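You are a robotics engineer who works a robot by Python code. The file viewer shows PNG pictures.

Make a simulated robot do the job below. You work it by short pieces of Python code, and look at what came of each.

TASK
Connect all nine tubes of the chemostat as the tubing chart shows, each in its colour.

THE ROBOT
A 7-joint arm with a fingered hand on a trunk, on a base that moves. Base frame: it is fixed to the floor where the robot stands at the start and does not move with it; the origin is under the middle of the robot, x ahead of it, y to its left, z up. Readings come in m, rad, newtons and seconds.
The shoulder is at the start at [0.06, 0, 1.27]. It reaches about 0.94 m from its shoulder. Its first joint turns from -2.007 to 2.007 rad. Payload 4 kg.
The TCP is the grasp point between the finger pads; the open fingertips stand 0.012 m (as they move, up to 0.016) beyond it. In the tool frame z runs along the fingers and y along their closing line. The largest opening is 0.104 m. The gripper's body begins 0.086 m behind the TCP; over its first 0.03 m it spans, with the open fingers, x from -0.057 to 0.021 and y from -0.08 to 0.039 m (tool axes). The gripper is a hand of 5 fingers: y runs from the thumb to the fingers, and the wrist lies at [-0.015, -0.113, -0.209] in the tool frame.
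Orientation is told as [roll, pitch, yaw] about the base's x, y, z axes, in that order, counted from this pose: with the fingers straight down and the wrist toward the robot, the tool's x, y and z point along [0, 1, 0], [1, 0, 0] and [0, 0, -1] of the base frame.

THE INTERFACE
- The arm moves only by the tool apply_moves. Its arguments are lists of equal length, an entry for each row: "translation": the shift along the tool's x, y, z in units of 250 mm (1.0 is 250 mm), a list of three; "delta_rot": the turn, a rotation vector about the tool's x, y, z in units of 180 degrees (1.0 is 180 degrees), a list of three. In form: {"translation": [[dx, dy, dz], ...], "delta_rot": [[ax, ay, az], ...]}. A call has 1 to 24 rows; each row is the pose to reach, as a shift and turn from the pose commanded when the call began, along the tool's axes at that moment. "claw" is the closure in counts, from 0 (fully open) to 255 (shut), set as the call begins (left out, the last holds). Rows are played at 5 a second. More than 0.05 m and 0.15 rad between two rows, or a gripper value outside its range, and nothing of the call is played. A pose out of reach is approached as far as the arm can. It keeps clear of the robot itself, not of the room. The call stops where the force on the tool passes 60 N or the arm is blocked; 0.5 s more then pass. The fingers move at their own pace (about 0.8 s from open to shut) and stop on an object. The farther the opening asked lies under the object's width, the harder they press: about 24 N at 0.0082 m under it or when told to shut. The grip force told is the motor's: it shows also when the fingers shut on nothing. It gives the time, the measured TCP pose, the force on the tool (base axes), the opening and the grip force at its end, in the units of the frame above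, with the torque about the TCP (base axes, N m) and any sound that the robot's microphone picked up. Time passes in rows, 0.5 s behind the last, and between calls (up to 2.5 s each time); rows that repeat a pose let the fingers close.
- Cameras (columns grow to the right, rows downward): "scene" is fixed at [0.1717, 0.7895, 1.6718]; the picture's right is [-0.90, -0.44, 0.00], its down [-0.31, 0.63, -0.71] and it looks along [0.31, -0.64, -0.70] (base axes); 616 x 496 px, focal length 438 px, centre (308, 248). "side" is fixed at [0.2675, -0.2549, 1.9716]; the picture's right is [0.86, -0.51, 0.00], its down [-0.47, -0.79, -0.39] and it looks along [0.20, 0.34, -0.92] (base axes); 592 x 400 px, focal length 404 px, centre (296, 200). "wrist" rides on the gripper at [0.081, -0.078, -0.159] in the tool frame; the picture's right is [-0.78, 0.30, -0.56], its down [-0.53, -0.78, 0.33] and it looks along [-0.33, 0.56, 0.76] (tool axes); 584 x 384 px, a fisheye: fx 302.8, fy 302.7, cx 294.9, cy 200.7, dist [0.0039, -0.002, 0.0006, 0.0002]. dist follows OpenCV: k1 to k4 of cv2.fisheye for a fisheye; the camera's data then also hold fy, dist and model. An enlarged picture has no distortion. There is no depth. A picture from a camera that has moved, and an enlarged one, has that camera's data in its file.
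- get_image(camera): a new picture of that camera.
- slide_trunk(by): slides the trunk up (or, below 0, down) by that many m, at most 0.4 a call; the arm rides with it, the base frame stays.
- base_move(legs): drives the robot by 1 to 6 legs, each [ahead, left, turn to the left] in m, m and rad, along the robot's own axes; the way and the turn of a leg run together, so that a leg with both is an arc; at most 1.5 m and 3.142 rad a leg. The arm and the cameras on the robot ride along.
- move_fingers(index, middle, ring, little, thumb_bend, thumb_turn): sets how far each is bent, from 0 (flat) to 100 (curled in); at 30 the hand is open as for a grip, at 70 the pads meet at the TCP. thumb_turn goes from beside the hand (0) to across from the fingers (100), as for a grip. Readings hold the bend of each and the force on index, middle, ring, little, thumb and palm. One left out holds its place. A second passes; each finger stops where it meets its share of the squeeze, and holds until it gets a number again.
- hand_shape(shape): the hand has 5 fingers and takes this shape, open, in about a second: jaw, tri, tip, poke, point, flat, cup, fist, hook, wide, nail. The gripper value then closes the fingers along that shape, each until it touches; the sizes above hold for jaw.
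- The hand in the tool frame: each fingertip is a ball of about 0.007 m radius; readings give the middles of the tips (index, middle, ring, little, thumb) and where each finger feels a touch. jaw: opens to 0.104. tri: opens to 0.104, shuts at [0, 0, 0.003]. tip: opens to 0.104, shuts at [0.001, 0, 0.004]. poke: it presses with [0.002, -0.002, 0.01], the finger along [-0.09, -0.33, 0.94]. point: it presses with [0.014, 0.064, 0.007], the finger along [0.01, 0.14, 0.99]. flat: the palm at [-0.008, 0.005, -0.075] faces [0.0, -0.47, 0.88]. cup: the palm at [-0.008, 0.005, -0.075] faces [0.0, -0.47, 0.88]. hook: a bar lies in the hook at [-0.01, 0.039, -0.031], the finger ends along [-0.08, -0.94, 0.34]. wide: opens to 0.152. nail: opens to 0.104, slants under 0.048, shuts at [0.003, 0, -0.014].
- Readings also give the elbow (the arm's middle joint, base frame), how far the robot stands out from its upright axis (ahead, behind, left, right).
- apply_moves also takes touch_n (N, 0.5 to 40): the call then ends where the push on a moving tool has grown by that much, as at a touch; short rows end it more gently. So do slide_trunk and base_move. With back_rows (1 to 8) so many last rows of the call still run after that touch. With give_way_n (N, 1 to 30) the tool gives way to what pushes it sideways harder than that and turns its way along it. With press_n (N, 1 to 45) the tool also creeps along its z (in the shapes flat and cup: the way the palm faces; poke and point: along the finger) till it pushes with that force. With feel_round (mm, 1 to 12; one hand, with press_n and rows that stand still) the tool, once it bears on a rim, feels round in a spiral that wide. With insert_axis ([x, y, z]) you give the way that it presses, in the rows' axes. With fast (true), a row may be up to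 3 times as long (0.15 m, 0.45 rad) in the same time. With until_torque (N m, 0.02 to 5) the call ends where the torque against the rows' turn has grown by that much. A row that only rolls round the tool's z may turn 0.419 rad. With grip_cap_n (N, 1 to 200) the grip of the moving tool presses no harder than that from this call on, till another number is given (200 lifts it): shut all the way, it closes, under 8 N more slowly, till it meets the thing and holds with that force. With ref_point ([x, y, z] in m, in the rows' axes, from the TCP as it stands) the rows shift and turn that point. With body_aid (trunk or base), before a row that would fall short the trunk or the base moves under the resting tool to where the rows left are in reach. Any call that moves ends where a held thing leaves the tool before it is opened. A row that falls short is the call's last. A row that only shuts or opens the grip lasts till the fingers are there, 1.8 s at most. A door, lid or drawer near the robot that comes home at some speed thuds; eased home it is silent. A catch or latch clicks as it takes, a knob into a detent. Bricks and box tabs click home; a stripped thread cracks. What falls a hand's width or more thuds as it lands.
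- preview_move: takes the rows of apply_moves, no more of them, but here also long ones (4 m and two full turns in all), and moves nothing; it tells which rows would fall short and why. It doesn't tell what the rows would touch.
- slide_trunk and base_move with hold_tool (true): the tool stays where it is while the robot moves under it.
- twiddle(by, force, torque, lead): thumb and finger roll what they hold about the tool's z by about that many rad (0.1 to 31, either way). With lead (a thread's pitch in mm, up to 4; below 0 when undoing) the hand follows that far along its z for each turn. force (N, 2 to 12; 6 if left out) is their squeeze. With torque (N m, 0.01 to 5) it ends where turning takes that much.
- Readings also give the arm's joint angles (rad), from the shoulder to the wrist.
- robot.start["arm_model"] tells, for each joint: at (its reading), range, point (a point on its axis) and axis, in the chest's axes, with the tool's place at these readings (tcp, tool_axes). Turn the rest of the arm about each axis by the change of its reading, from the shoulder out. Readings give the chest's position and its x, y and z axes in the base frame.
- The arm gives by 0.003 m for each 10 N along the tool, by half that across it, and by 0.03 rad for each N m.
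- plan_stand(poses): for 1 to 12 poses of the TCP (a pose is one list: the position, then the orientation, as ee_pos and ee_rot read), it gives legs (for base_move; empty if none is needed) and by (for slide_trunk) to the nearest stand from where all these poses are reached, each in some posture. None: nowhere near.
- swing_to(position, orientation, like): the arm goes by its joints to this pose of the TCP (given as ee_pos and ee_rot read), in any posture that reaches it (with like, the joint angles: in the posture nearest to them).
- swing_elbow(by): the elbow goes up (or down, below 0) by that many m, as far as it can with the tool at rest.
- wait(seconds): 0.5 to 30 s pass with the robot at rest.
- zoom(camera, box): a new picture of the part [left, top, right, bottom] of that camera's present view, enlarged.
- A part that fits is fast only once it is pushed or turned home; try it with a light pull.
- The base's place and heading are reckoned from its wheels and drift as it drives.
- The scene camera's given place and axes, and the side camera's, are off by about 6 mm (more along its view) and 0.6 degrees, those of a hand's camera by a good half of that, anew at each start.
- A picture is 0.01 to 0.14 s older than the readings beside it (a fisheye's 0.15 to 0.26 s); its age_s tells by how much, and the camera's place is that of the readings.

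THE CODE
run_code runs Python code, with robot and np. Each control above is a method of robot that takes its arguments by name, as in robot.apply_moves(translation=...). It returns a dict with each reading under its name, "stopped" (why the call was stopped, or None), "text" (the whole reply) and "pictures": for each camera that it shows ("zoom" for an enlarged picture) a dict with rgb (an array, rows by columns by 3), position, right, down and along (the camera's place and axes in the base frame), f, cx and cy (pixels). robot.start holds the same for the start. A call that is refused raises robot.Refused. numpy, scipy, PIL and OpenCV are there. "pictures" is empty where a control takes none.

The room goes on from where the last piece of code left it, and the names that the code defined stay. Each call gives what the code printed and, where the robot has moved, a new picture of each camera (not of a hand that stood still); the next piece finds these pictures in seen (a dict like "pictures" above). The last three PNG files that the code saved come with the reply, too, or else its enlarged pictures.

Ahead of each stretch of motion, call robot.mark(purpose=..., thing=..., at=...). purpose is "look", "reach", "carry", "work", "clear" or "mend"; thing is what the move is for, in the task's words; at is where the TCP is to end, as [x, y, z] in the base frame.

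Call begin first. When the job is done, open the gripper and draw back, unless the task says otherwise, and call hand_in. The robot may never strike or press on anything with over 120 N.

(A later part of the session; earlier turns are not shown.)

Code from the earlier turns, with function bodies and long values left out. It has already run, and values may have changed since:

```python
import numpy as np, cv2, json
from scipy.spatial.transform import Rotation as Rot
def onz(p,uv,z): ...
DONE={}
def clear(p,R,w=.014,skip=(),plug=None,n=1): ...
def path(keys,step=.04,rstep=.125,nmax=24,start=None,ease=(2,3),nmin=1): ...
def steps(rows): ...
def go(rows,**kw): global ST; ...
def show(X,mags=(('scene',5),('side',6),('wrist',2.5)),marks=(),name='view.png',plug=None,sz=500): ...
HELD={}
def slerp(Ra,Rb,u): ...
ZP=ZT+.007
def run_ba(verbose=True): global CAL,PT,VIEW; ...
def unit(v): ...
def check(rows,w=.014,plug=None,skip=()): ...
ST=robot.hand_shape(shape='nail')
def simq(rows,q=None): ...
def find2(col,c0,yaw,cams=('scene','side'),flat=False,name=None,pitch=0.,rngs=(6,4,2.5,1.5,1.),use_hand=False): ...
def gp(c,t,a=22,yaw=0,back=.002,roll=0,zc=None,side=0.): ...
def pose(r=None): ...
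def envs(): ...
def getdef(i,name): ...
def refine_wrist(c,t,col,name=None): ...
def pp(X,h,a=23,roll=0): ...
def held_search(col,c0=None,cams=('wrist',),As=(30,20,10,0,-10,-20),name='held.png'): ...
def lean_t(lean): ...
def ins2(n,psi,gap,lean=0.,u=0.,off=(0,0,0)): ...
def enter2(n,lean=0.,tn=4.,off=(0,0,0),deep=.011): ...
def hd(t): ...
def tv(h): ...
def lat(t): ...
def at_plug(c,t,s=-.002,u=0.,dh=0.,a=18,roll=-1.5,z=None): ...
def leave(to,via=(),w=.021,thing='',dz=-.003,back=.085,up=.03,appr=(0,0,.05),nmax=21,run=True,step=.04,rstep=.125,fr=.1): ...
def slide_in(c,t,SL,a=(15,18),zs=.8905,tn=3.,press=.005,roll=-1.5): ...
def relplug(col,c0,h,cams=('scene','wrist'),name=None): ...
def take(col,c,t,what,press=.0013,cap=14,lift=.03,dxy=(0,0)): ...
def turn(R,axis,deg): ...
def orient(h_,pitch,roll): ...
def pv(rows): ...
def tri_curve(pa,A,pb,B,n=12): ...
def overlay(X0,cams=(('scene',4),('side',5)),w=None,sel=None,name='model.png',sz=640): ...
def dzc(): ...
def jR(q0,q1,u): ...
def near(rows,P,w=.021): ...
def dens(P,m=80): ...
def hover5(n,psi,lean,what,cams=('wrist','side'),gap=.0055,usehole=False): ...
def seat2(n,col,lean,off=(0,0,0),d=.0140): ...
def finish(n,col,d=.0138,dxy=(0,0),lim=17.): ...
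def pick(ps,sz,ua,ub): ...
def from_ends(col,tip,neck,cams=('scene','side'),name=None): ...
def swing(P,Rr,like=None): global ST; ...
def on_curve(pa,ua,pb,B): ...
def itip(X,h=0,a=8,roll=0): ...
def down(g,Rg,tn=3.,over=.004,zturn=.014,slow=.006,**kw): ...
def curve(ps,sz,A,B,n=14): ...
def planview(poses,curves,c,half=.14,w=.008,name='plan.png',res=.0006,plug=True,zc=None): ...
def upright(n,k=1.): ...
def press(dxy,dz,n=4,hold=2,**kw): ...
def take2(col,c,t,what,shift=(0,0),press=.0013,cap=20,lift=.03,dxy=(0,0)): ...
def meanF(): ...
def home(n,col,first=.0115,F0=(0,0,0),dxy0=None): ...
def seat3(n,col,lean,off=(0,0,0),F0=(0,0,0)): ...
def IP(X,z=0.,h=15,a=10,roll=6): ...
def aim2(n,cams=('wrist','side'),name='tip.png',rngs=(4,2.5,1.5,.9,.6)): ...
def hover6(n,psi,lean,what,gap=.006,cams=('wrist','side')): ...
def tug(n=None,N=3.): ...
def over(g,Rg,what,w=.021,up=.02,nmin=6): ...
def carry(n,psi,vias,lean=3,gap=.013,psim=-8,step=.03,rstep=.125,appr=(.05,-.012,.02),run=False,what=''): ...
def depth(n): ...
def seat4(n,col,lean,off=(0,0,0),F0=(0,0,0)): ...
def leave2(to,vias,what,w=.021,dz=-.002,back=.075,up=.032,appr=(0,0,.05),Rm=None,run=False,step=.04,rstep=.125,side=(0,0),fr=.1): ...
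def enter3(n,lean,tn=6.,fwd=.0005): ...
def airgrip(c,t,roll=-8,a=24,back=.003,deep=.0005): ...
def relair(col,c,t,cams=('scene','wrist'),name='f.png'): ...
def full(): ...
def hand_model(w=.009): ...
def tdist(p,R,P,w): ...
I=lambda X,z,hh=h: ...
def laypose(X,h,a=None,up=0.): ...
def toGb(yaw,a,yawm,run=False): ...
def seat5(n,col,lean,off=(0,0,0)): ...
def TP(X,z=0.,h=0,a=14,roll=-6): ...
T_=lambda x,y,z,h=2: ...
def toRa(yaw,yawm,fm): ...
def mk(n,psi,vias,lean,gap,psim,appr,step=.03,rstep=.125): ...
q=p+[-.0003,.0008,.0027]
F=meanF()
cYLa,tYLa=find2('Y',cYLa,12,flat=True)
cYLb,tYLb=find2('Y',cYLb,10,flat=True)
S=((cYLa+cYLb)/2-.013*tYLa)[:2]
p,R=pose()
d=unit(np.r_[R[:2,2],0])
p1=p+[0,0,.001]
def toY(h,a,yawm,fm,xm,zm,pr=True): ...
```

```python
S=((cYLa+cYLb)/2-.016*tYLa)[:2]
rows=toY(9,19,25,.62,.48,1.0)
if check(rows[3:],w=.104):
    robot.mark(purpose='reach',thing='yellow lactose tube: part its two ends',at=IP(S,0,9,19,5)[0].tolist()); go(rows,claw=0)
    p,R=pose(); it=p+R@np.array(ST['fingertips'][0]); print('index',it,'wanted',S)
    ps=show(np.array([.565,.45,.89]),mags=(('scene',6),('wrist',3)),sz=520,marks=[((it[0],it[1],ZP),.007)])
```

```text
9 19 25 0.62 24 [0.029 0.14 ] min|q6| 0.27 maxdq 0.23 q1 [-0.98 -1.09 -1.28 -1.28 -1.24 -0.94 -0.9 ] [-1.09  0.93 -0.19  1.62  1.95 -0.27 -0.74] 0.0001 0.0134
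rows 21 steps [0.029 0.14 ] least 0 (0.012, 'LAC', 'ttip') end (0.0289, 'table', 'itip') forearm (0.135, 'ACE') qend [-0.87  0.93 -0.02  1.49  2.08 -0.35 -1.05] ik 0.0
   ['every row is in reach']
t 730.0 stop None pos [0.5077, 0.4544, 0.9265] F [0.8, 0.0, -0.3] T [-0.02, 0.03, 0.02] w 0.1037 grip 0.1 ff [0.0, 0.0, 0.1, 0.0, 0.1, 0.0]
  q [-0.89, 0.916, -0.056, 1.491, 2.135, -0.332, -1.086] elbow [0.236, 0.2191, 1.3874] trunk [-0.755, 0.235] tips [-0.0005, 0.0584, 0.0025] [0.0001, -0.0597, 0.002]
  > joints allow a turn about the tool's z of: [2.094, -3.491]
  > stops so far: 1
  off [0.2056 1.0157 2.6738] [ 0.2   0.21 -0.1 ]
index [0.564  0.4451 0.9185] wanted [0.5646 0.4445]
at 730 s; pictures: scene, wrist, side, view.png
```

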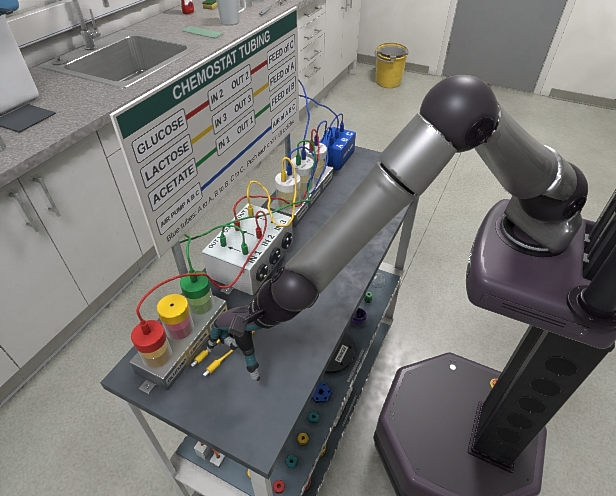

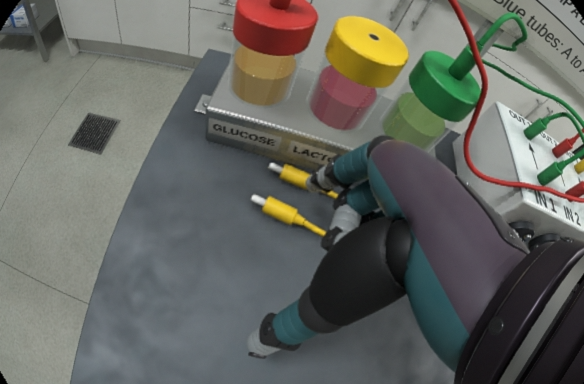

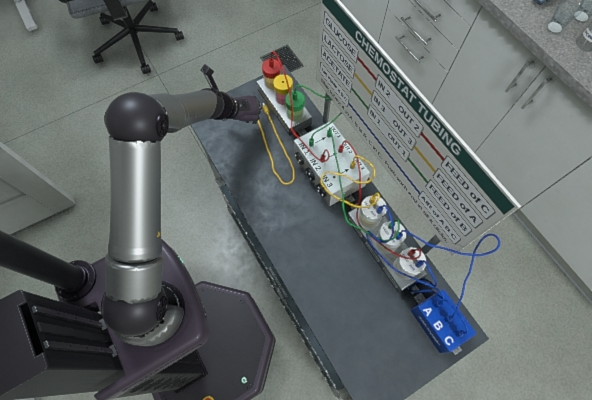

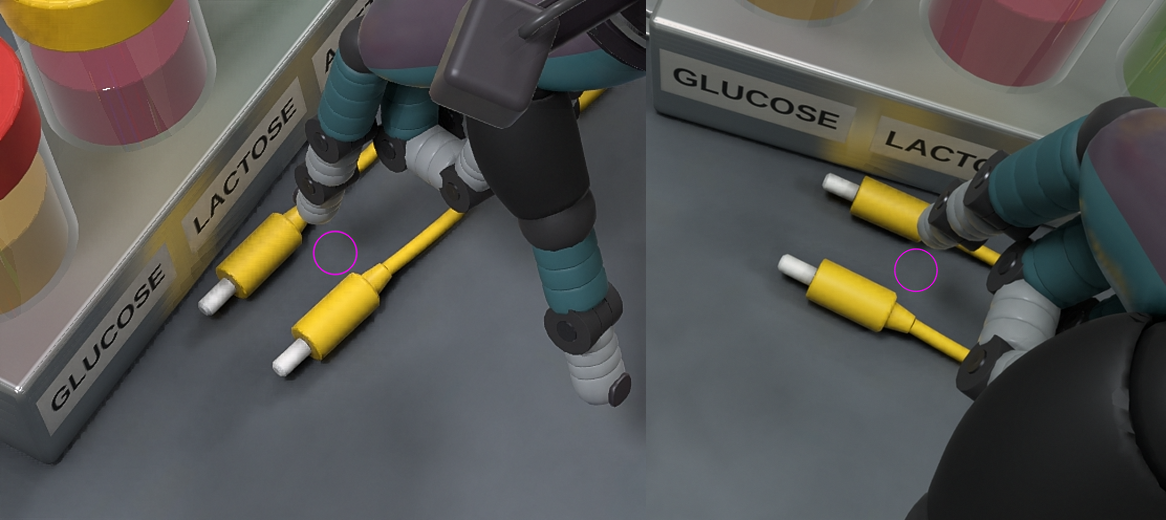

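```python
I_=lambda x,y,z,h=9: IP((x,y),z,h,19,5)
x0,y0=.5645,.4455
rows=[I_(x0,y0,.018),I_(x0,y0,.010),I_(x0,y0,.003),I_(x0-.003,y0+.003,.0003),I_(x0-.011,y0+.008,0),I_(x0-.024,y0+.012,0),I_(x0-.037,y0+.014,0),I_(x0-.046,y0+.015,0),I_(x0-.046,y0+.015,.002),I_(x0-.041,y0+.015,.012),I_(x0-.034,y0+.015,.024),I_(x0-.028,y0+.015,.030)]
qs,_=simq(rows+[pp((.505,.467,ZP+.02),0,23,0),pp((.505,.467,ZP),0,23,0)]); print([round(clear(*r,.104)[0]*1000,1) for r in rows],np.abs(np.diff(qs,axis=0)).max(axis=1).round(2),qs[-3:].round(2))
robot.mark(purpose='reach',thing='yellow lactose tube: part its two ends',at=rows[7][0].tolist()); go(rows)
ps=show(np.array([.52,.46,.89]),mags=(('scene',4.5),('wrist',1.8)),sz=520)
```

```text
[20.9, 12.9, 5.9, 3.2, 2.9, 2.9, 2.9, 2.9, 4.9, 14.9, 26.9, 32.9] [0.03 0.03 0.02 0.02 0.05 0.05 0.04 0.01 0.04 0.06 0.03 0.7  0.1 ] [[-0.9   0.91  0.02  1.51  2.02 -0.4  -0.96]
 [-1.3   1.15 -0.69  1.51  1.93  0.17 -0.56]
 [-1.33  1.22 -0.74  1.49  2.03  0.21 -0.59]]
t 732.8 stop None pos [0.4797, 0.4692, 0.9267] F [-0.3, -0.1, 0.0] T [0.03, -0.04, 0.01] w 0.1037 grip 0.0 ff [0.0, 0.0, 0.0, 0.0, 0.0, 0.0]
  q [-0.99, 0.904, -0.112, 1.52, 2.15, -0.34, -1.028] elbow [0.2105, 0.2333, 1.3908] trunk [-0.755, 0.235] tips [-0.0005, 0.0584, 0.0025] [0.0001, -0.0597, 0.002]
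  > joints allow a turn about the tool's z of: [5.061, -3.665]
  > stops so far: 1
  off [ 0.8071 -0.7665 -0.7657] [-0.07 -0.27 -0.06]
at 733 s; pictures: scene, wrist, side, view.png
```

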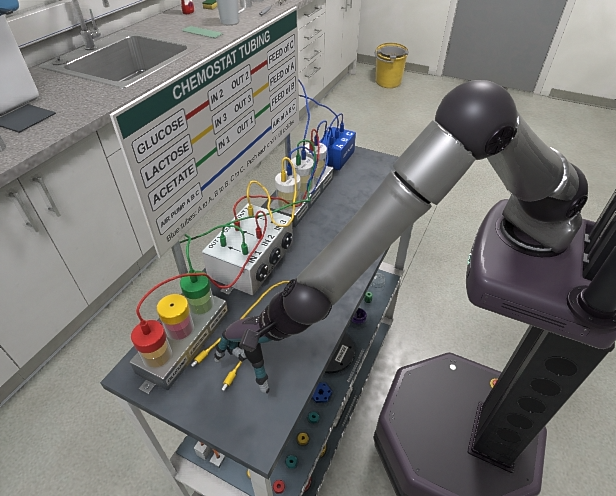

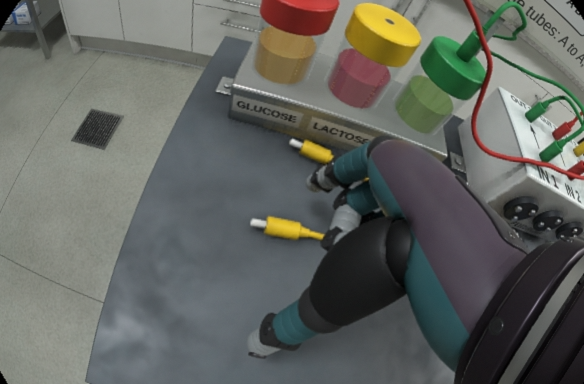

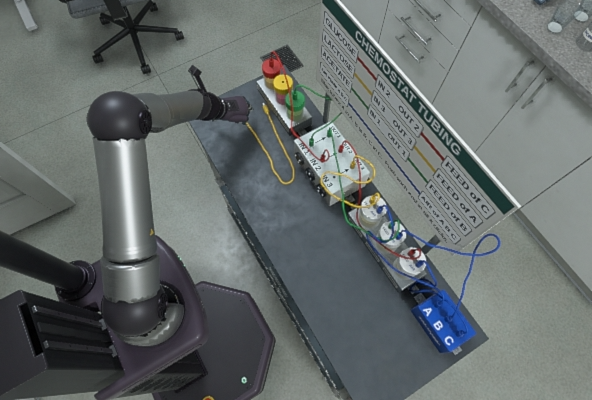

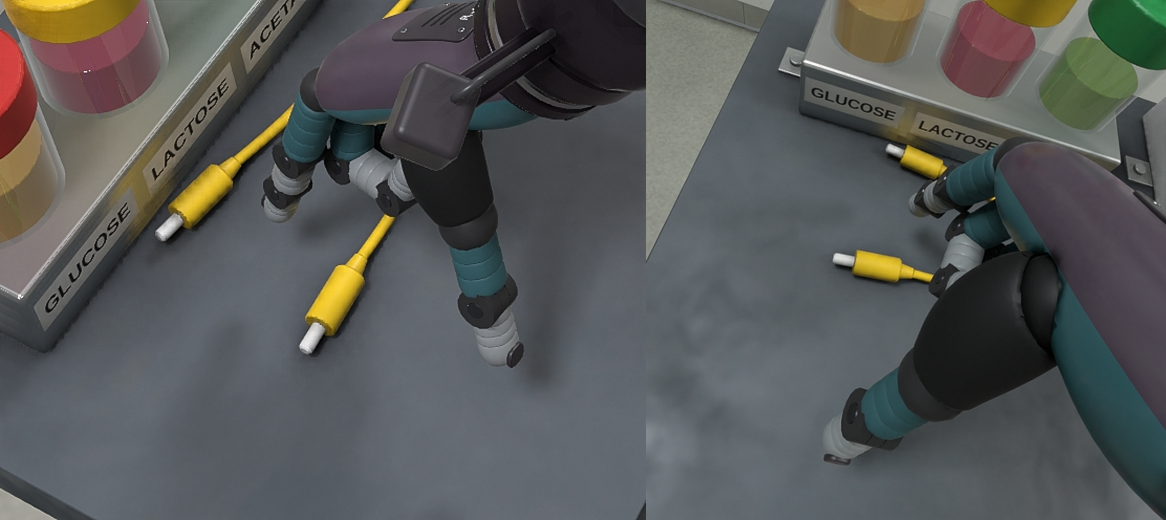

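```python
X=onz(ps[0],np.array([335,298])*ps[0]['rgb'].shape[0]/520,ZP); print(X)
cYLa,tYLa=find2('Y',X[:2],-5,flat=True,cams=('scene','wrist'),name='f.png'); cYLa[2]=ZP; tYLa[2]=0; tYLa=unit(tYLa)
p,R=pose()
for yaw in(0,-4,-8):
    g,Rg=gp(cYLa,tYLa,a=23,yaw=yaw,back=.0035,roll=-.3); hov=g+[0,0,.018]
    rw=path([(np.r_[(.3*p+.7*g)[:2],max(p[2]-.004,hov[2]+.008)],slerp(R,Rg,.7)),(hov,Rg)],step=.018,rstep=.075,ease=(1,2),nmin=6)+[(g+[0,0,.009],Rg),(g,Rg),(g+[0,0,.015],Rg),(g+[0,0,.03],Rg)]
    print(yaw,simq(rw)[0][[1,3,5,-3,-1]].round(2))
```

```text
[0.5066 0.4715 0.8878]
plug [0.5062 0.4718 0.8873] yaw -3.3 pitch -0.9 inl 101 118
0 [[-1.    0.93 -0.17  1.52  2.04 -0.23 -0.96]
 [-1.18  1.05 -0.5   1.52  1.93  0.06 -0.74]
 [-1.28  1.15 -0.67  1.51  2.06  0.2  -0.75]
 [-1.3   1.21 -0.71  1.49  2.13  0.24 -0.76]
 [-1.27  1.11 -0.65  1.52  1.99  0.19 -0.71]]
-4 [[-1.01  0.93 -0.18  1.52  2.04 -0.24 -0.94]
 [-1.17  1.04 -0.46  1.51  1.92 -0.01 -0.69]
 [-1.28  1.13 -0.63  1.5   1.98  0.12 -0.64]
 [-1.31  1.21 -0.7   1.49  2.05  0.17 -0.63]
 [-1.25  1.09 -0.6   1.51  1.89  0.09 -0.59]]
-8 [[-1.03  0.94 -0.2   1.51  2.04 -0.24 -0.9 ]
 [-1.15  1.03 -0.4   1.5   1.92 -0.09 -0.68]
 [-1.23  1.1  -0.52  1.49  1.9  -0.01 -0.57]
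 [-1.29  1.18 -0.62  1.48  1.94  0.06 -0.51]
 [-1.17  1.04 -0.44  1.5   1.81 -0.06 -0.55]]
at 733 s; pictures: f.png
```

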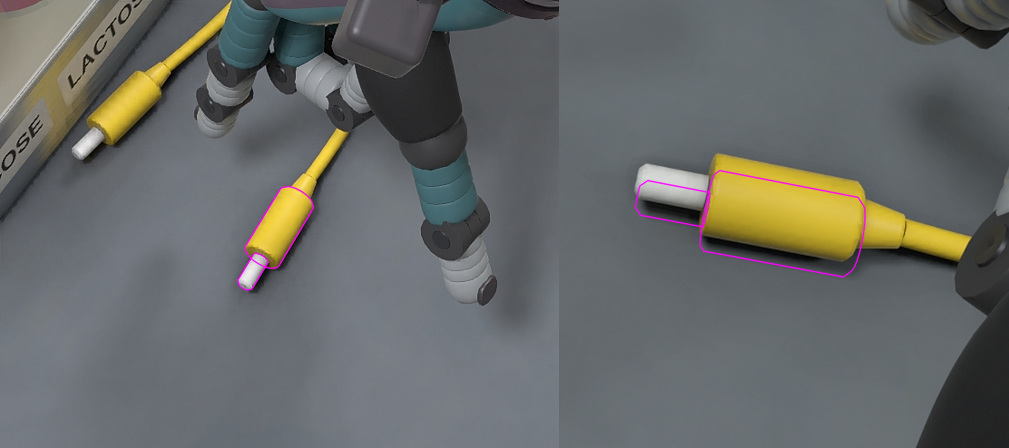

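```python
g,Rg=gp(cYLa+[.0008,0,0],tYLa,a=23,yaw=-1,back=.0035,roll=-.3)
over(g,Rg,'near end of the yellow lactose tube',w=.021,up=.018,nmin=7)
c,t=relplug('Y',cYLa,hd(tYLa),name='f.png')
```

```text
rows 8 steps [0.011 0.046] least 6 (0.0177, 'table', 'itip') end (0.0177, 'table', 'itip') forearm (0.137, 'table') qend [-1.28  1.15 -0.67  1.51  2.04  0.19 -0.71] ik 0.0001
   ['every row is in reach']
t 735.2 stop None pos [0.5077, 0.4739, 0.8913] F [0.2, -0.3, -0.6] T [0.0, -0.02, 0.0] w 0.0203 grip 0.1 ff [0.1, 0.0, 0.0, 0.0, 0.0, 0.1]
  q [-1.248, 1.119, -0.609, 1.508, 2.084, 0.15, -0.806] elbow [0.1586, 0.2997, 1.3296] trunk [-0.755, 0.235] tips [0.0021, 0.0169, -0.0136] [0.0033, -0.0179, -0.0147]
  > joints allow a turn about the tool's z of: [0.0, -3.142]
  > stops so far: 1
  off [-0.7879  1.4494  0.1302] [-0.06  0.18 -0.08]
plug [0.506  0.4721 0.8878] yaw -3.5 pitch 0.0 inl 136 144
wrist says [-0.3  0.2 -0. ] heading -3.4 inl 59 64
pinch vs plug: along -2.6 lat 0.9 up 18.2  dh 1.2
at 735 s; pictures: scene, wrist, side, f.png
```

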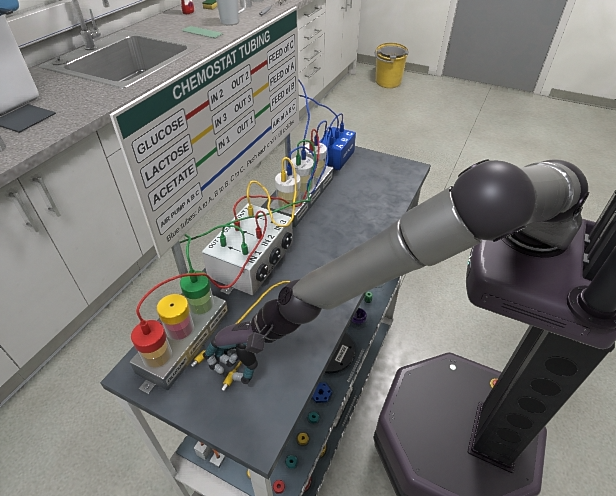

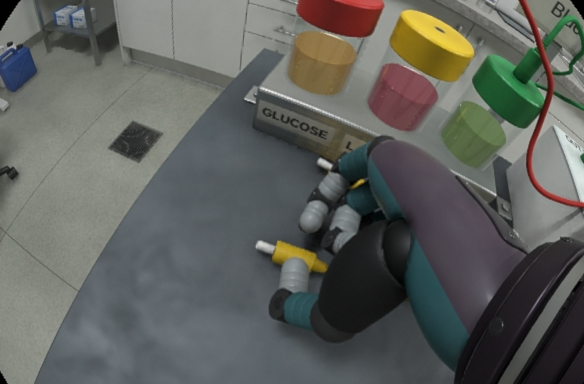

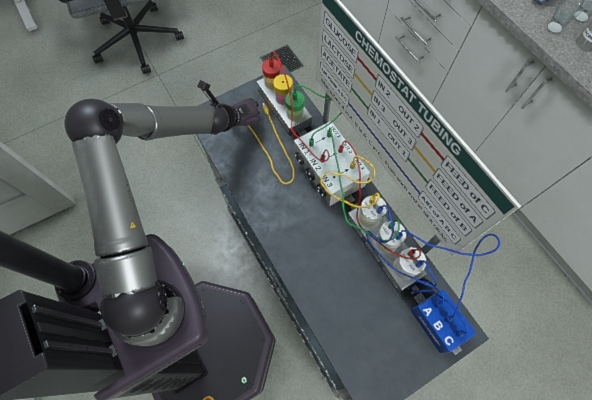

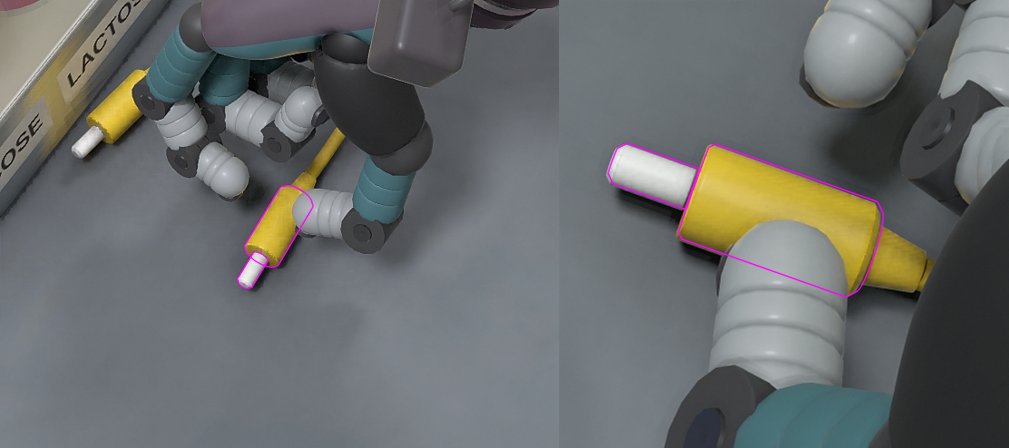

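```python
print([j['range'] for j in robot.start['arm_model']['joints']] if 'joints' in robot.start['arm_model'] else robot.start['arm_model'])
c[2]=ZP; t[2]=0; t=unit(t); cYLa,tYLa=c,t
g,Rg=gp(c,t,a=23,yaw=-1,back=.0035,roll=-.3); print(simq([(g+[0,0,.009],Rg),(g,Rg)])[0].round(2))
robot.mark(purpose='reach',thing='near end of the yellow lactose tube',at=g.tolist()); down(g,Rg)
print((pose()[0]-g)*1000); c,t=relair('Y',cYLa,tYLa,cams=('scene','wrist'))
```

```text
{'at': [-1.76453, 0.65904, -0.49498, 1.59034, -0.4468, 0.87022, 1.65824], 'range': [[-1.95477, 1.95477], [-0.31416, 2.70526], [-2.56563, 2.56563], [0.03491, 2.6529], [-2.86234, 2.86234], [-2.00713, 2.00713], [-3.00197, 3.00197]], 'point': [[0.0599, -0.0027, -0.0999], [0.0598, -0.0029, 0.0001], [0.0475, 0.06, 0.0833], [0.0185, 0.2067, 0.2773], [0.056, 0.2922, 0.2154], [0.1356, 0.474, 0.0839], [0.1777, 0.4742, 0.028]], 'axis': [[0.0001, 0.0023, -1.0], [-0.9813, -0.1925, -0.0006], [-0.118, 0.5991, 0.792], [-0.9358, 0.1998, -0.2905], [0.3345, 0.7635, -0.5525], [-0.7957, -0.0853, -0.5996], [0.6016, 0.0029, -0.7988]], 'slides': [False, False, False, False, False, False, False], 'tcp': [0.249, 0.4897, -0.1253], 'tool_axes': [[-0.0001, 1.0, 0.0035], [1.0, 0.0001, -0.0002], [-0.0002, 0.0035, -1.0]]}
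[[-1.27  1.16 -0.65  1.5   2.12  0.19 -0.8 ]
 [-1.29  1.2  -0.68  1.49  2.15  0.21 -0.79]]
t 737.6 stop stopped in row 9: the force on the tool changed by as much as was asked; the commanded pose now lies on the row's line, as far along as the tool got pos [0.506, 0.4737, 0.8734] F [0.4, 1.2, 2.1] T [-0.02, 0.04, 0.01] w 0.021 grip 0.0 ff [0.1, 0.0, 0.0, 0.1, 1.9, 0.1]
  q [-1.299, 1.197, -0.691, 1.503, 2.182, 0.216, -0.822] elbow [0.1452, 0.3126, 1.302] trunk [-0.755, 0.235] tips [0.0021, 0.0169, -0.0136] [0.0033, -0.0179, -0.0147]
  > touch: [-, -, -, -, [-0.002, -0.0214, -0.0082]]
  > joints allow a turn about the tool's z of: [2.269, -3.142]
  > stops so far: 1
  > stopped in row 9: the force on the tool changed by as much as was asked; the commanded pose now lies on the row's line, as far along as the tool got
  off [-0.9416  0.3145  4.2748] [ 0.02 -0.21  0.2 ]
[-0.9387  0.0581  0.6296]
plug [0.5055 0.4725 0.8886] yaw -3.2 pitch -0.2 inl 162 177
plug in tool mm [3.4 0.8 1.2] a,side (np.float64(23.2), np.float64(-0.5))
at 738 s; pictures: scene, wrist, side, f.png
```

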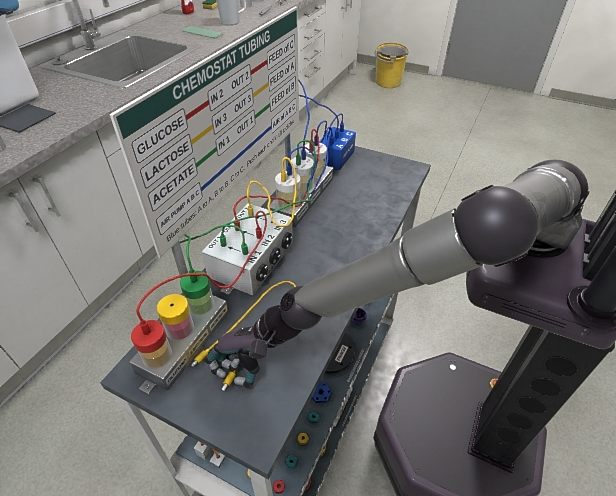

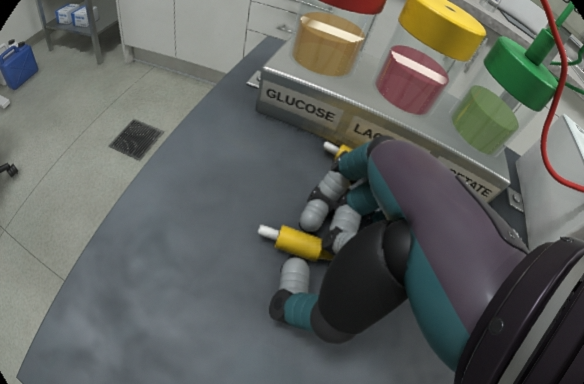

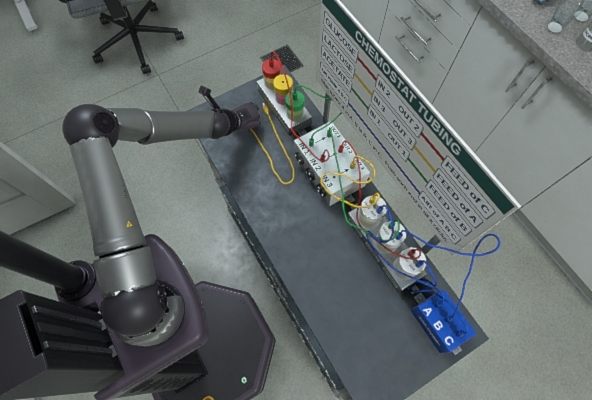

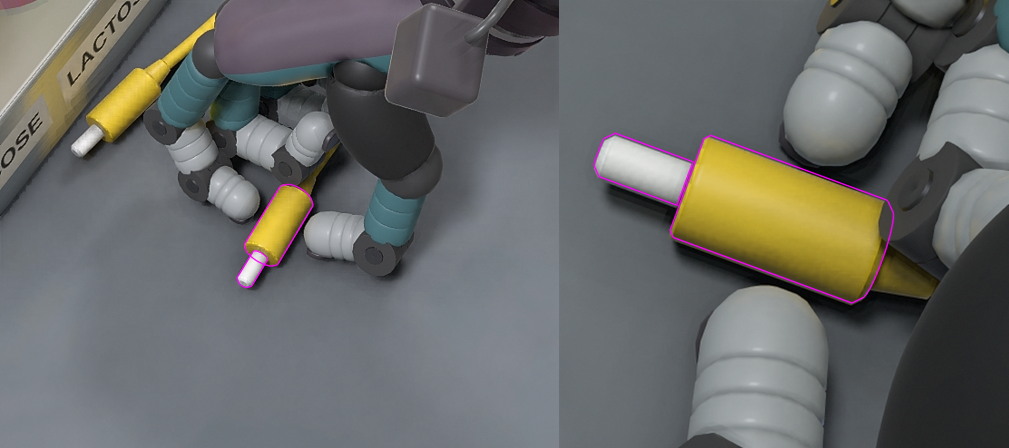

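```python
take2('Y',cYLa,tYLa,'near end of the yellow lactose tube',press=.0018,cap=20,lift=.025,dxy=(-.002,-.008))
if ST['width']>.004:
    p,R=pose(); pl=(HELD['c'],HELD['t']); hF,RF=ins2('IN3',17,.012,3)
    def toIN3(hh,pit,psim,pr=True):
        R1=pp((0,0,0),hh,23,-8)[1]; R1=slerp(R1,ins2('IN3',-90-hh,.01,3)[1],pit); Rm=ins2('IN3',psim,.012,8)[1]
        keys=[(np.array([.495,.42,.915]),slerp(R,R1,.6)),(np.array([.475,.31,.935]),R1),(np.array([.46,.20,.985]),slerp(R1,Rm,.75)),(np.array([.475,.135,1.01]),slerp(Rm,RF,.45)),(np.array([.515,.105,1.015]),slerp(Rm,RF,.9))]
        rows=path(keys,step=.035,rstep=.135,ease=(2,2)); qs,e=simq(rows)
        if pr: print(hh,pit,psim,len(rows),np.round(steps(rows),3),'maxdq',np.abs(np.diff(qs,axis=0)).max().round(2),'q6',qs[::3,5].round(2),'q1',qs[::3,0].round(2),qs[-1].round(2),round(e,4),min(clear(*r,.008,plug=pl)[0] for r in rows))
        return rows
    for hh,pit,psim in((15,.25,-50),(10,.35,-50),(20,.35,-60),(5,.45,-45)): toIN3(hh,pit,psim)
```

```text
t 739.1 stop None pos [0.5054, 0.4721, 0.8719] F [0.2, 0.7, 2.6] T [-0.02, 0.04, 0.01] w 0.0084 grip 19.2 ff [12.6, 0.0, 0.0, 0.0, 14.8, 0.0]
  q [-1.302, 1.203, -0.698, 1.504, 2.19, 0.223, -0.824] elbow [0.1475, 0.3134, 1.3028] trunk [-0.755, 0.235] tips [0.004, 0.0108, -0.0143] [0.0025, -0.0128, -0.0162]
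  > mean force: [-0.27, 0.18, 3.11]
  > touch: [[0.0038, 0.0062, -0.0146], -, -, -, [0.0018, -0.0091, -0.0146]]
  > joints allow a turn about the tool's z of: [2.269, -3.142]
  > stops so far: 1
  off [-0.1113 -0.3437  0.1817] [-0.01 -0.01 -0.01]
t 740.8 stop None pos [0.5025, 0.4639, 0.8967] F [-0.1, 0.7, -0.6] T [0.01, 0.01, 0.0] w 0.0067 grip 9.4 ff [8.4, 0.1, 0.0, 0.0, 8.3, 0.0]
  q [-1.299, 1.129, -0.691, 1.555, 2.138, 0.218, -0.82] elbow [0.1461, 0.3026, 1.3236] trunk [-0.755, 0.235] tips [0.0033, 0.0094, -0.0132] [0.0035, -0.0126, -0.0153]
  > touch: [[0.0042, 0.0055, -0.0138], -, -, -, [0.0028, -0.0075, -0.0143]]
  > joints allow a turn about the tool's z of: [0.0, -3.491]
  > stops so far: 1
  off [-0.4908  0.1191 -0.828 ] [ 0.02 -0.04 -0.01]
held [  6.2  -1.5 -12.1] a,side (np.float64(22.2), np.float64(-0.2)) pinch at -3.6 miss [ 0.3  0.3 -0.8] inl 59 68 shift [[-0.0, 0.0]] | world tip [0.5003 0.4897 0.9108] tilt [-2.8 57.2]
15 0.25 -50 24 [0.034 0.13 ] maxdq 0.26 q6 [ 0.13 -0.44 -0.56 -0.65 -0.7  -0.84 -1.11 -1.39] q1 [-1.28 -1.05 -1.09 -1.15 -1.21 -1.13 -0.86 -0.57] [-0.49  0.79 -0.69  2.24 -0.97 -1.47 -0.81] 0.0001 0.0251
10 0.35 -50 23 [0.035 0.133] maxdq 0.28 q6 [ 0.12 -0.53 -0.68 -0.75 -0.78 -0.93 -1.18 -1.39] q1 [-1.26 -0.96 -0.99 -1.06 -1.1  -0.98 -0.68 -0.43] [-0.41  0.75 -0.6   2.24 -1.   -1.41 -0.85] 0.0001 0.0247
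20 0.35 -60 24 [0.035 0.136] maxdq 0.31 q6 [ 0.11 -0.59 -0.83 -0.9  -0.88 -0.9  -1.09 -1.3 ] q1 [-1.26 -0.94 -0.94 -0.98 -1.03 -1.   -0.74 -0.44] [-0.37  0.72 -0.54  2.25 -0.99 -1.37 -0.87] 0.0001 0.0245
5 0.45 -45 23 [0.034 0.13 ] maxdq 0.31 q6 [ 0.13 -0.54 -0.77 -0.79 -0.81 -0.95 -1.17 -1.36] q1 [-1.26 -0.92 -0.93 -1.01 -1.05 -0.93 -0.63 -0.39] [-0.36  0.73 -0.55  2.24 -1.02 -1.38 -0.87] 0.0001 0.0243
at 741 s; pictures: scene, wrist, side, held.png
```

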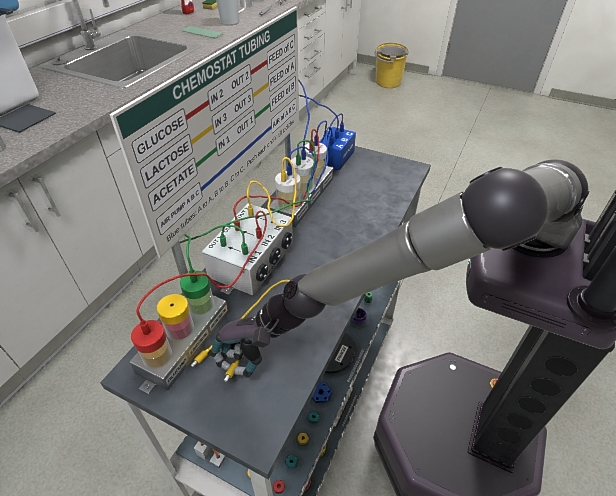

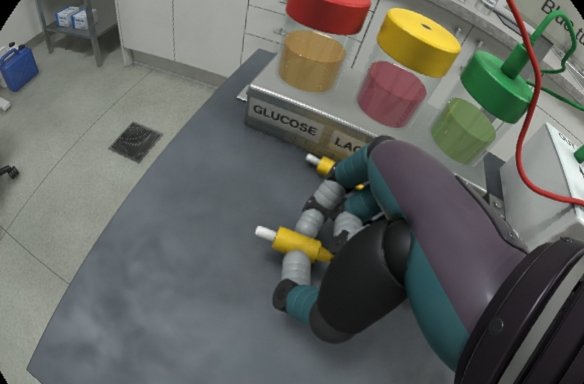

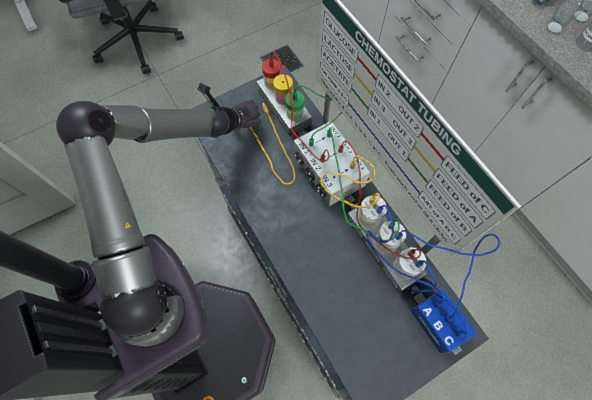

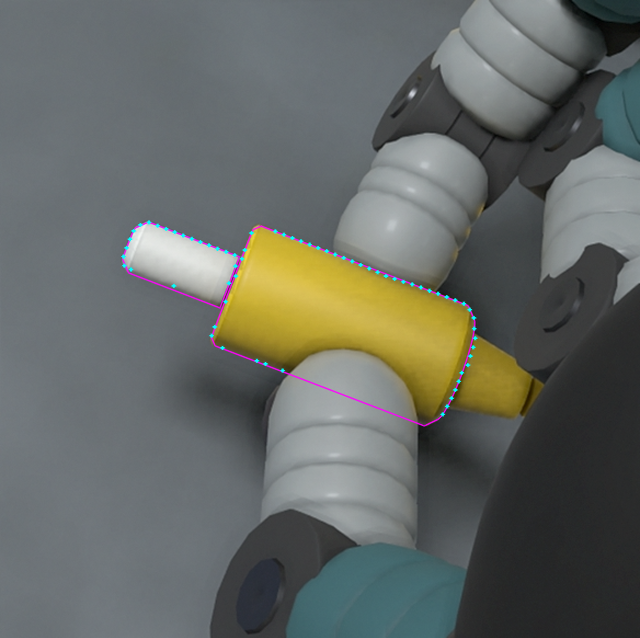

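```python
p,R=pose(); hh=14
R1=slerp(pp((0,0,0),hh,23,-8)[1],ins2('IN3',-90-hh,.01,3)[1],.27); Rm=ins2('IN3',-55,.012,8)[1]
keys=[(np.array([.485,.42,.912]),slerp(R,R1,.65)),(np.array([.455,.32,.93]),R1),(np.array([.445,.22,.96]),slerp(R1,Rm,.35))]
rows=path(keys,step=.028,rstep=.11,ease=(2,2))
ok=check(rows,w=.008,plug=pl); print(simq(rows)[0][::2].round(2))
if ok:
    robot.mark(purpose='carry',thing='yellow lactose tube end to IN 3',at=hF.tolist()); go(rows)
    if ST['width']>.004: held_search('Y',name='held.png',As=(30,22,14,6,-2))
    ps=show(np.array([.50,.18,.92]),mags=(('scene',2.2),('side',2.5)),sz=600)
```

```text
rows 13 steps [0.026 0.1  ] least 0 (0.0241, 'table', 'pbody') end (0.0697, 'table', 'ptip') forearm (0.145, 'table') qend [-1.13  0.67 -0.31  2.06  1.67 -0.64 -1.08] ik 0.0001
   ['every row is in reach']
[[-1.28  1.1  -0.65  1.56  2.07  0.15 -0.79]
 [-1.09  0.95 -0.29  1.59  1.89 -0.25 -0.84]
 [-1.07  0.88 -0.2   1.65  1.97 -0.49 -0.95]
 [-1.08  0.81 -0.22  1.77  1.94 -0.55 -0.95]
 [-1.1   0.75 -0.24  1.89  1.86 -0.59 -0.99]
 [-1.12  0.7  -0.29  2.    1.74 -0.62 -1.05]
 [-1.13  0.67 -0.31  2.06  1.67 -0.64 -1.08]]
t 743.8 stop None pos [0.4464, 0.2198, 0.9598] F [0.0, 0.7, 0.5] T [0.01, 0.0, 0.0] w 0.0069 grip 9.1 ff [8.4, 0.1, 0.0, 0.0, 8.5, 0.0]
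  q [-1.22, 0.695, -0.428, 2.058, 1.721, -0.565, -1.091] elbow [0.1353, 0.2093, 1.4428] trunk [-0.755, 0.235] tips [0.0033, 0.0094, -0.0132] [0.0035, -0.0126, -0.0153]
  > touch: [[0.0043, 0.0058, -0.014], -, -, -, [0.0026, -0.0077, -0.0139]]
  > joints allow a turn about the tool's z of: [5.236, -4.363]
  > stops so far: 1
  off [ 1.3344  0.1693 -0.3921] [ 0.14  0.08 -0.08]
held [  6.   -1.2 -12.2] a,side (np.float64(21.8), np.float64(-0.1)) pinch at -3.3 miss [ 0.3  0.  -0.8] inl 69 74 shift [[-0.0, 0.0]] | world tip [0.4444 0.2483 0.9514] tilt [ 3.4 41.9]
at 744 s; pictures: scene, wrist, side, held.png, view.png
```

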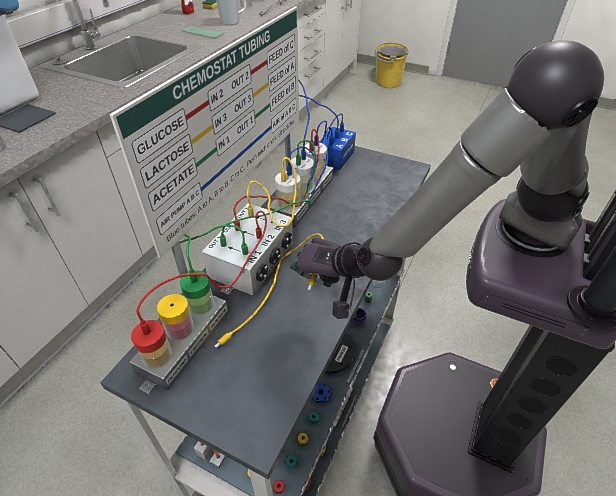

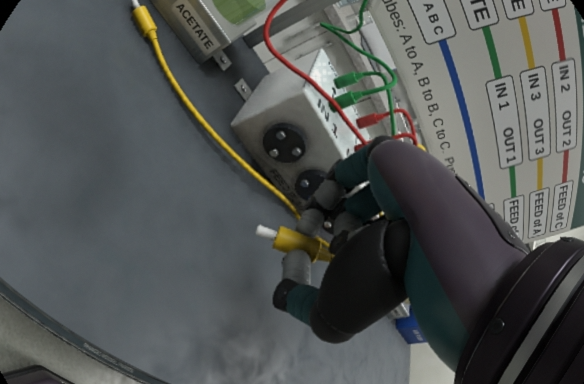

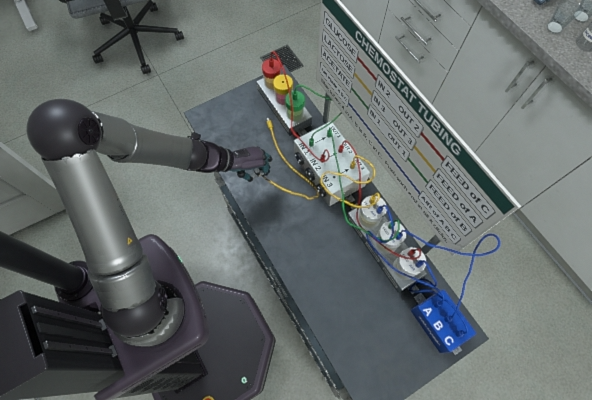

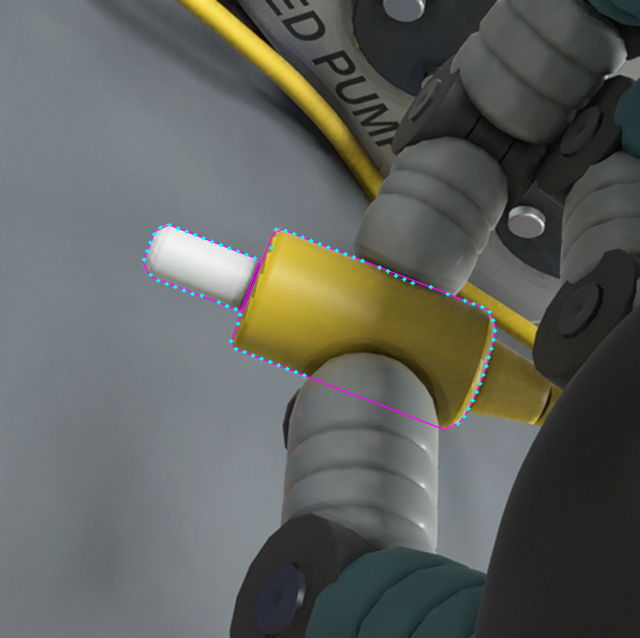

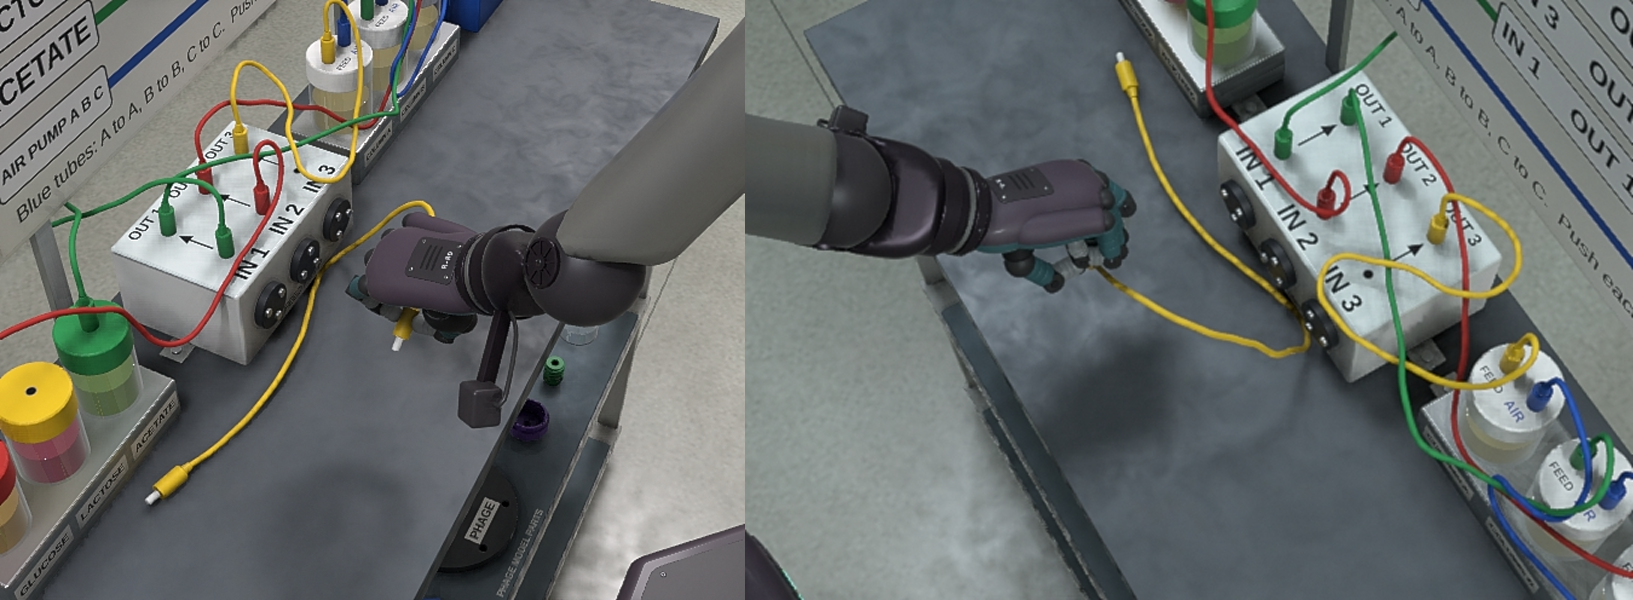

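```python
ps=show(np.array([.615,.10,.99]),mags=(('scene',6),('side',6)),sz=620,marks=[(PT['IN3'],.004)])
```

```text
at 744 s; pictures: view.png
```

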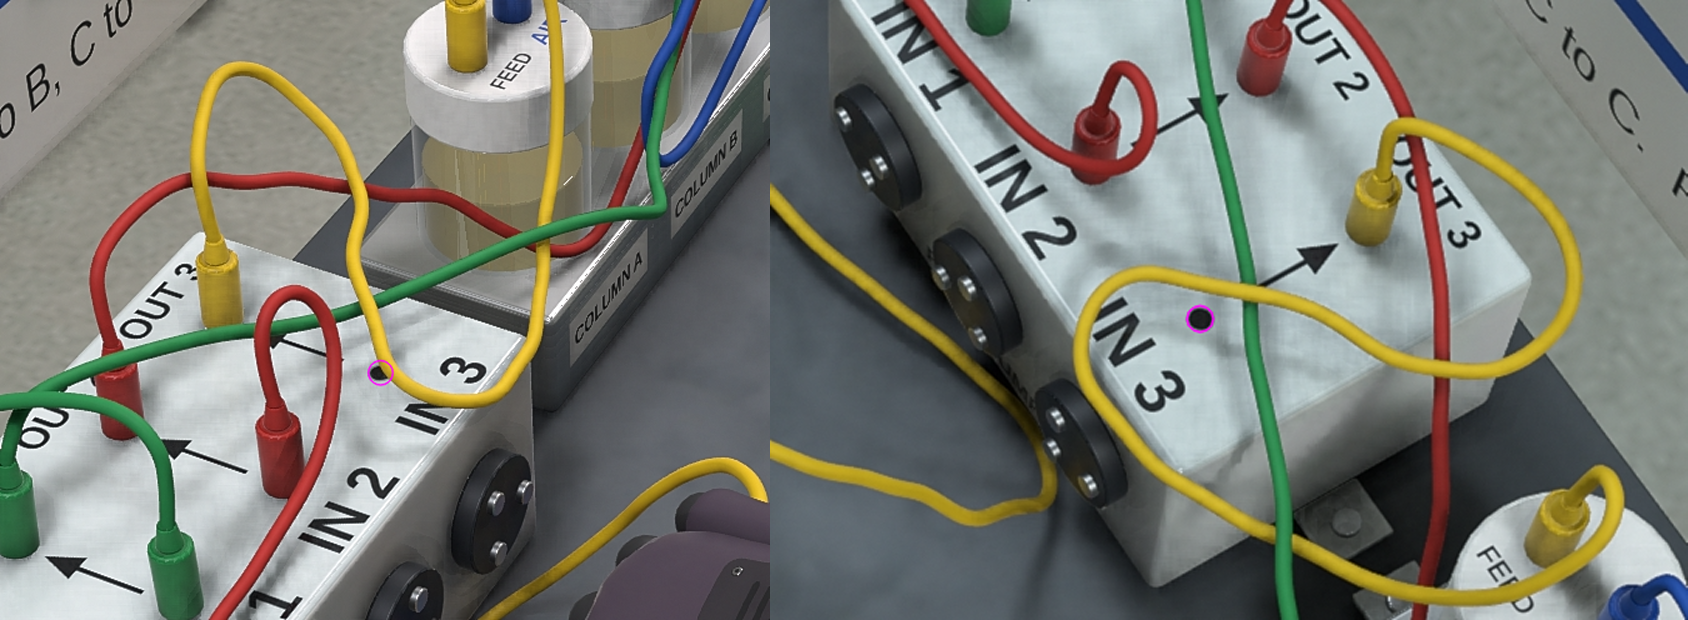

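```python
A=[(217,238),(199,160),(215,85),(245,68),(300,100),(345,155),(360,205),(354,260),(368,315),(390,370),(430,397),(475,400),(510,382),(535,340),(542,260),(553,150),(557,60)]
B=[(1385,172),(1402,127),(1480,155),(1550,205),(1573,270),(1550,335),(1485,370),(1400,357),(1320,315),(1250,292),(1160,274),(1105,293),(1081,345),(1105,410),(1165,475),(1270,535),(1380,590),(1480,600),(1570,570)]
YRc=curve(ps,620,A,B,30); print(YRc[8:26].round(3))
A=[(15,440),(50,385),(130,358),(250,330),(340,315),(420,285),(520,243),(590,218)]
B=[(1195,0),(1205,100),(1235,220),(1250,310),(1262,400),(1281,490),(1290,610)]
GRc=curve(ps,620,[(50,385),(130,358),(250,330),(340,315),(420,285),(520,243),(590,218)],B,12); print(GRc.round(3))
RLc=curve(ps,620,[(275,405),(263,340),(275,300),(297,292),(325,315),(335,370),(322,440),(290,510),(250,575)],[(1100,108),(1112,75),(1125,66),(1148,95),(1148,130),(1120,162),(1080,162),(1030,135),(980,80)],12); print(RLc.round(3))
poses=[ins2('IN3',ps_,g_,3) for ps_,g_ in((10,-.011),(22,-.011),(35,-.011),(22,.02))]
planview(poses,[(YRc,(200,170,0)),(GRc,(0,150,0)),(RLc,(200,0,0))],np.array([.605,.11,1.0]),half=.09,res=.00042)
```

```text
[[0.677 0.04  1.009]
 [0.668 0.042 1.001]
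 [0.652 0.055 0.996]
 [0.643 0.067 0.997]
 [0.636 0.082 0.995]
 [0.626 0.096 0.992]
 [0.616 0.108 0.991]
 [0.604 0.12  0.989]
 [0.59  0.125 0.986]
 [0.581 0.12  0.981]
 [0.574 0.108 0.975]
 [0.573 0.091 0.972]
 [0.575 0.074 0.973]
 [0.581 0.059 0.975]
 [0.588 0.043 0.977]
 [0.594 0.028 0.981]
 [0.601 0.013 0.984]
 [0.605 0.003 0.992]]
[[0.669 0.192 1.002]
 [0.659 0.185 1.012]
 [0.65  0.174 1.016]
 [0.64  0.155 1.011]
 [0.635 0.139 1.004]
 [0.63  0.123 0.997]
 [0.623 0.104 0.99 ]
 [0.616 0.087 0.988]
 [0.608 0.07  0.986]
 [0.599 0.05  0.984]
 [0.591 0.033 0.983]
 [0.583 0.016 0.979]]
[[0.613 0.17  1.005]
 [0.615 0.169 1.023]
 [0.615 0.163 1.038]
 [0.617 0.153 1.034]
 [0.612 0.146 1.027]
 [0.605 0.147 1.015]
 [0.601 0.157 1.004]
 [0.597 0.168 0.998]
 [0.599 0.178 0.986]
 [0.597 0.191 0.984]
 [0.595 0.202 0.987]
 [0.599 0.211 0.974]]
at 744 s; pictures: plan.png
```

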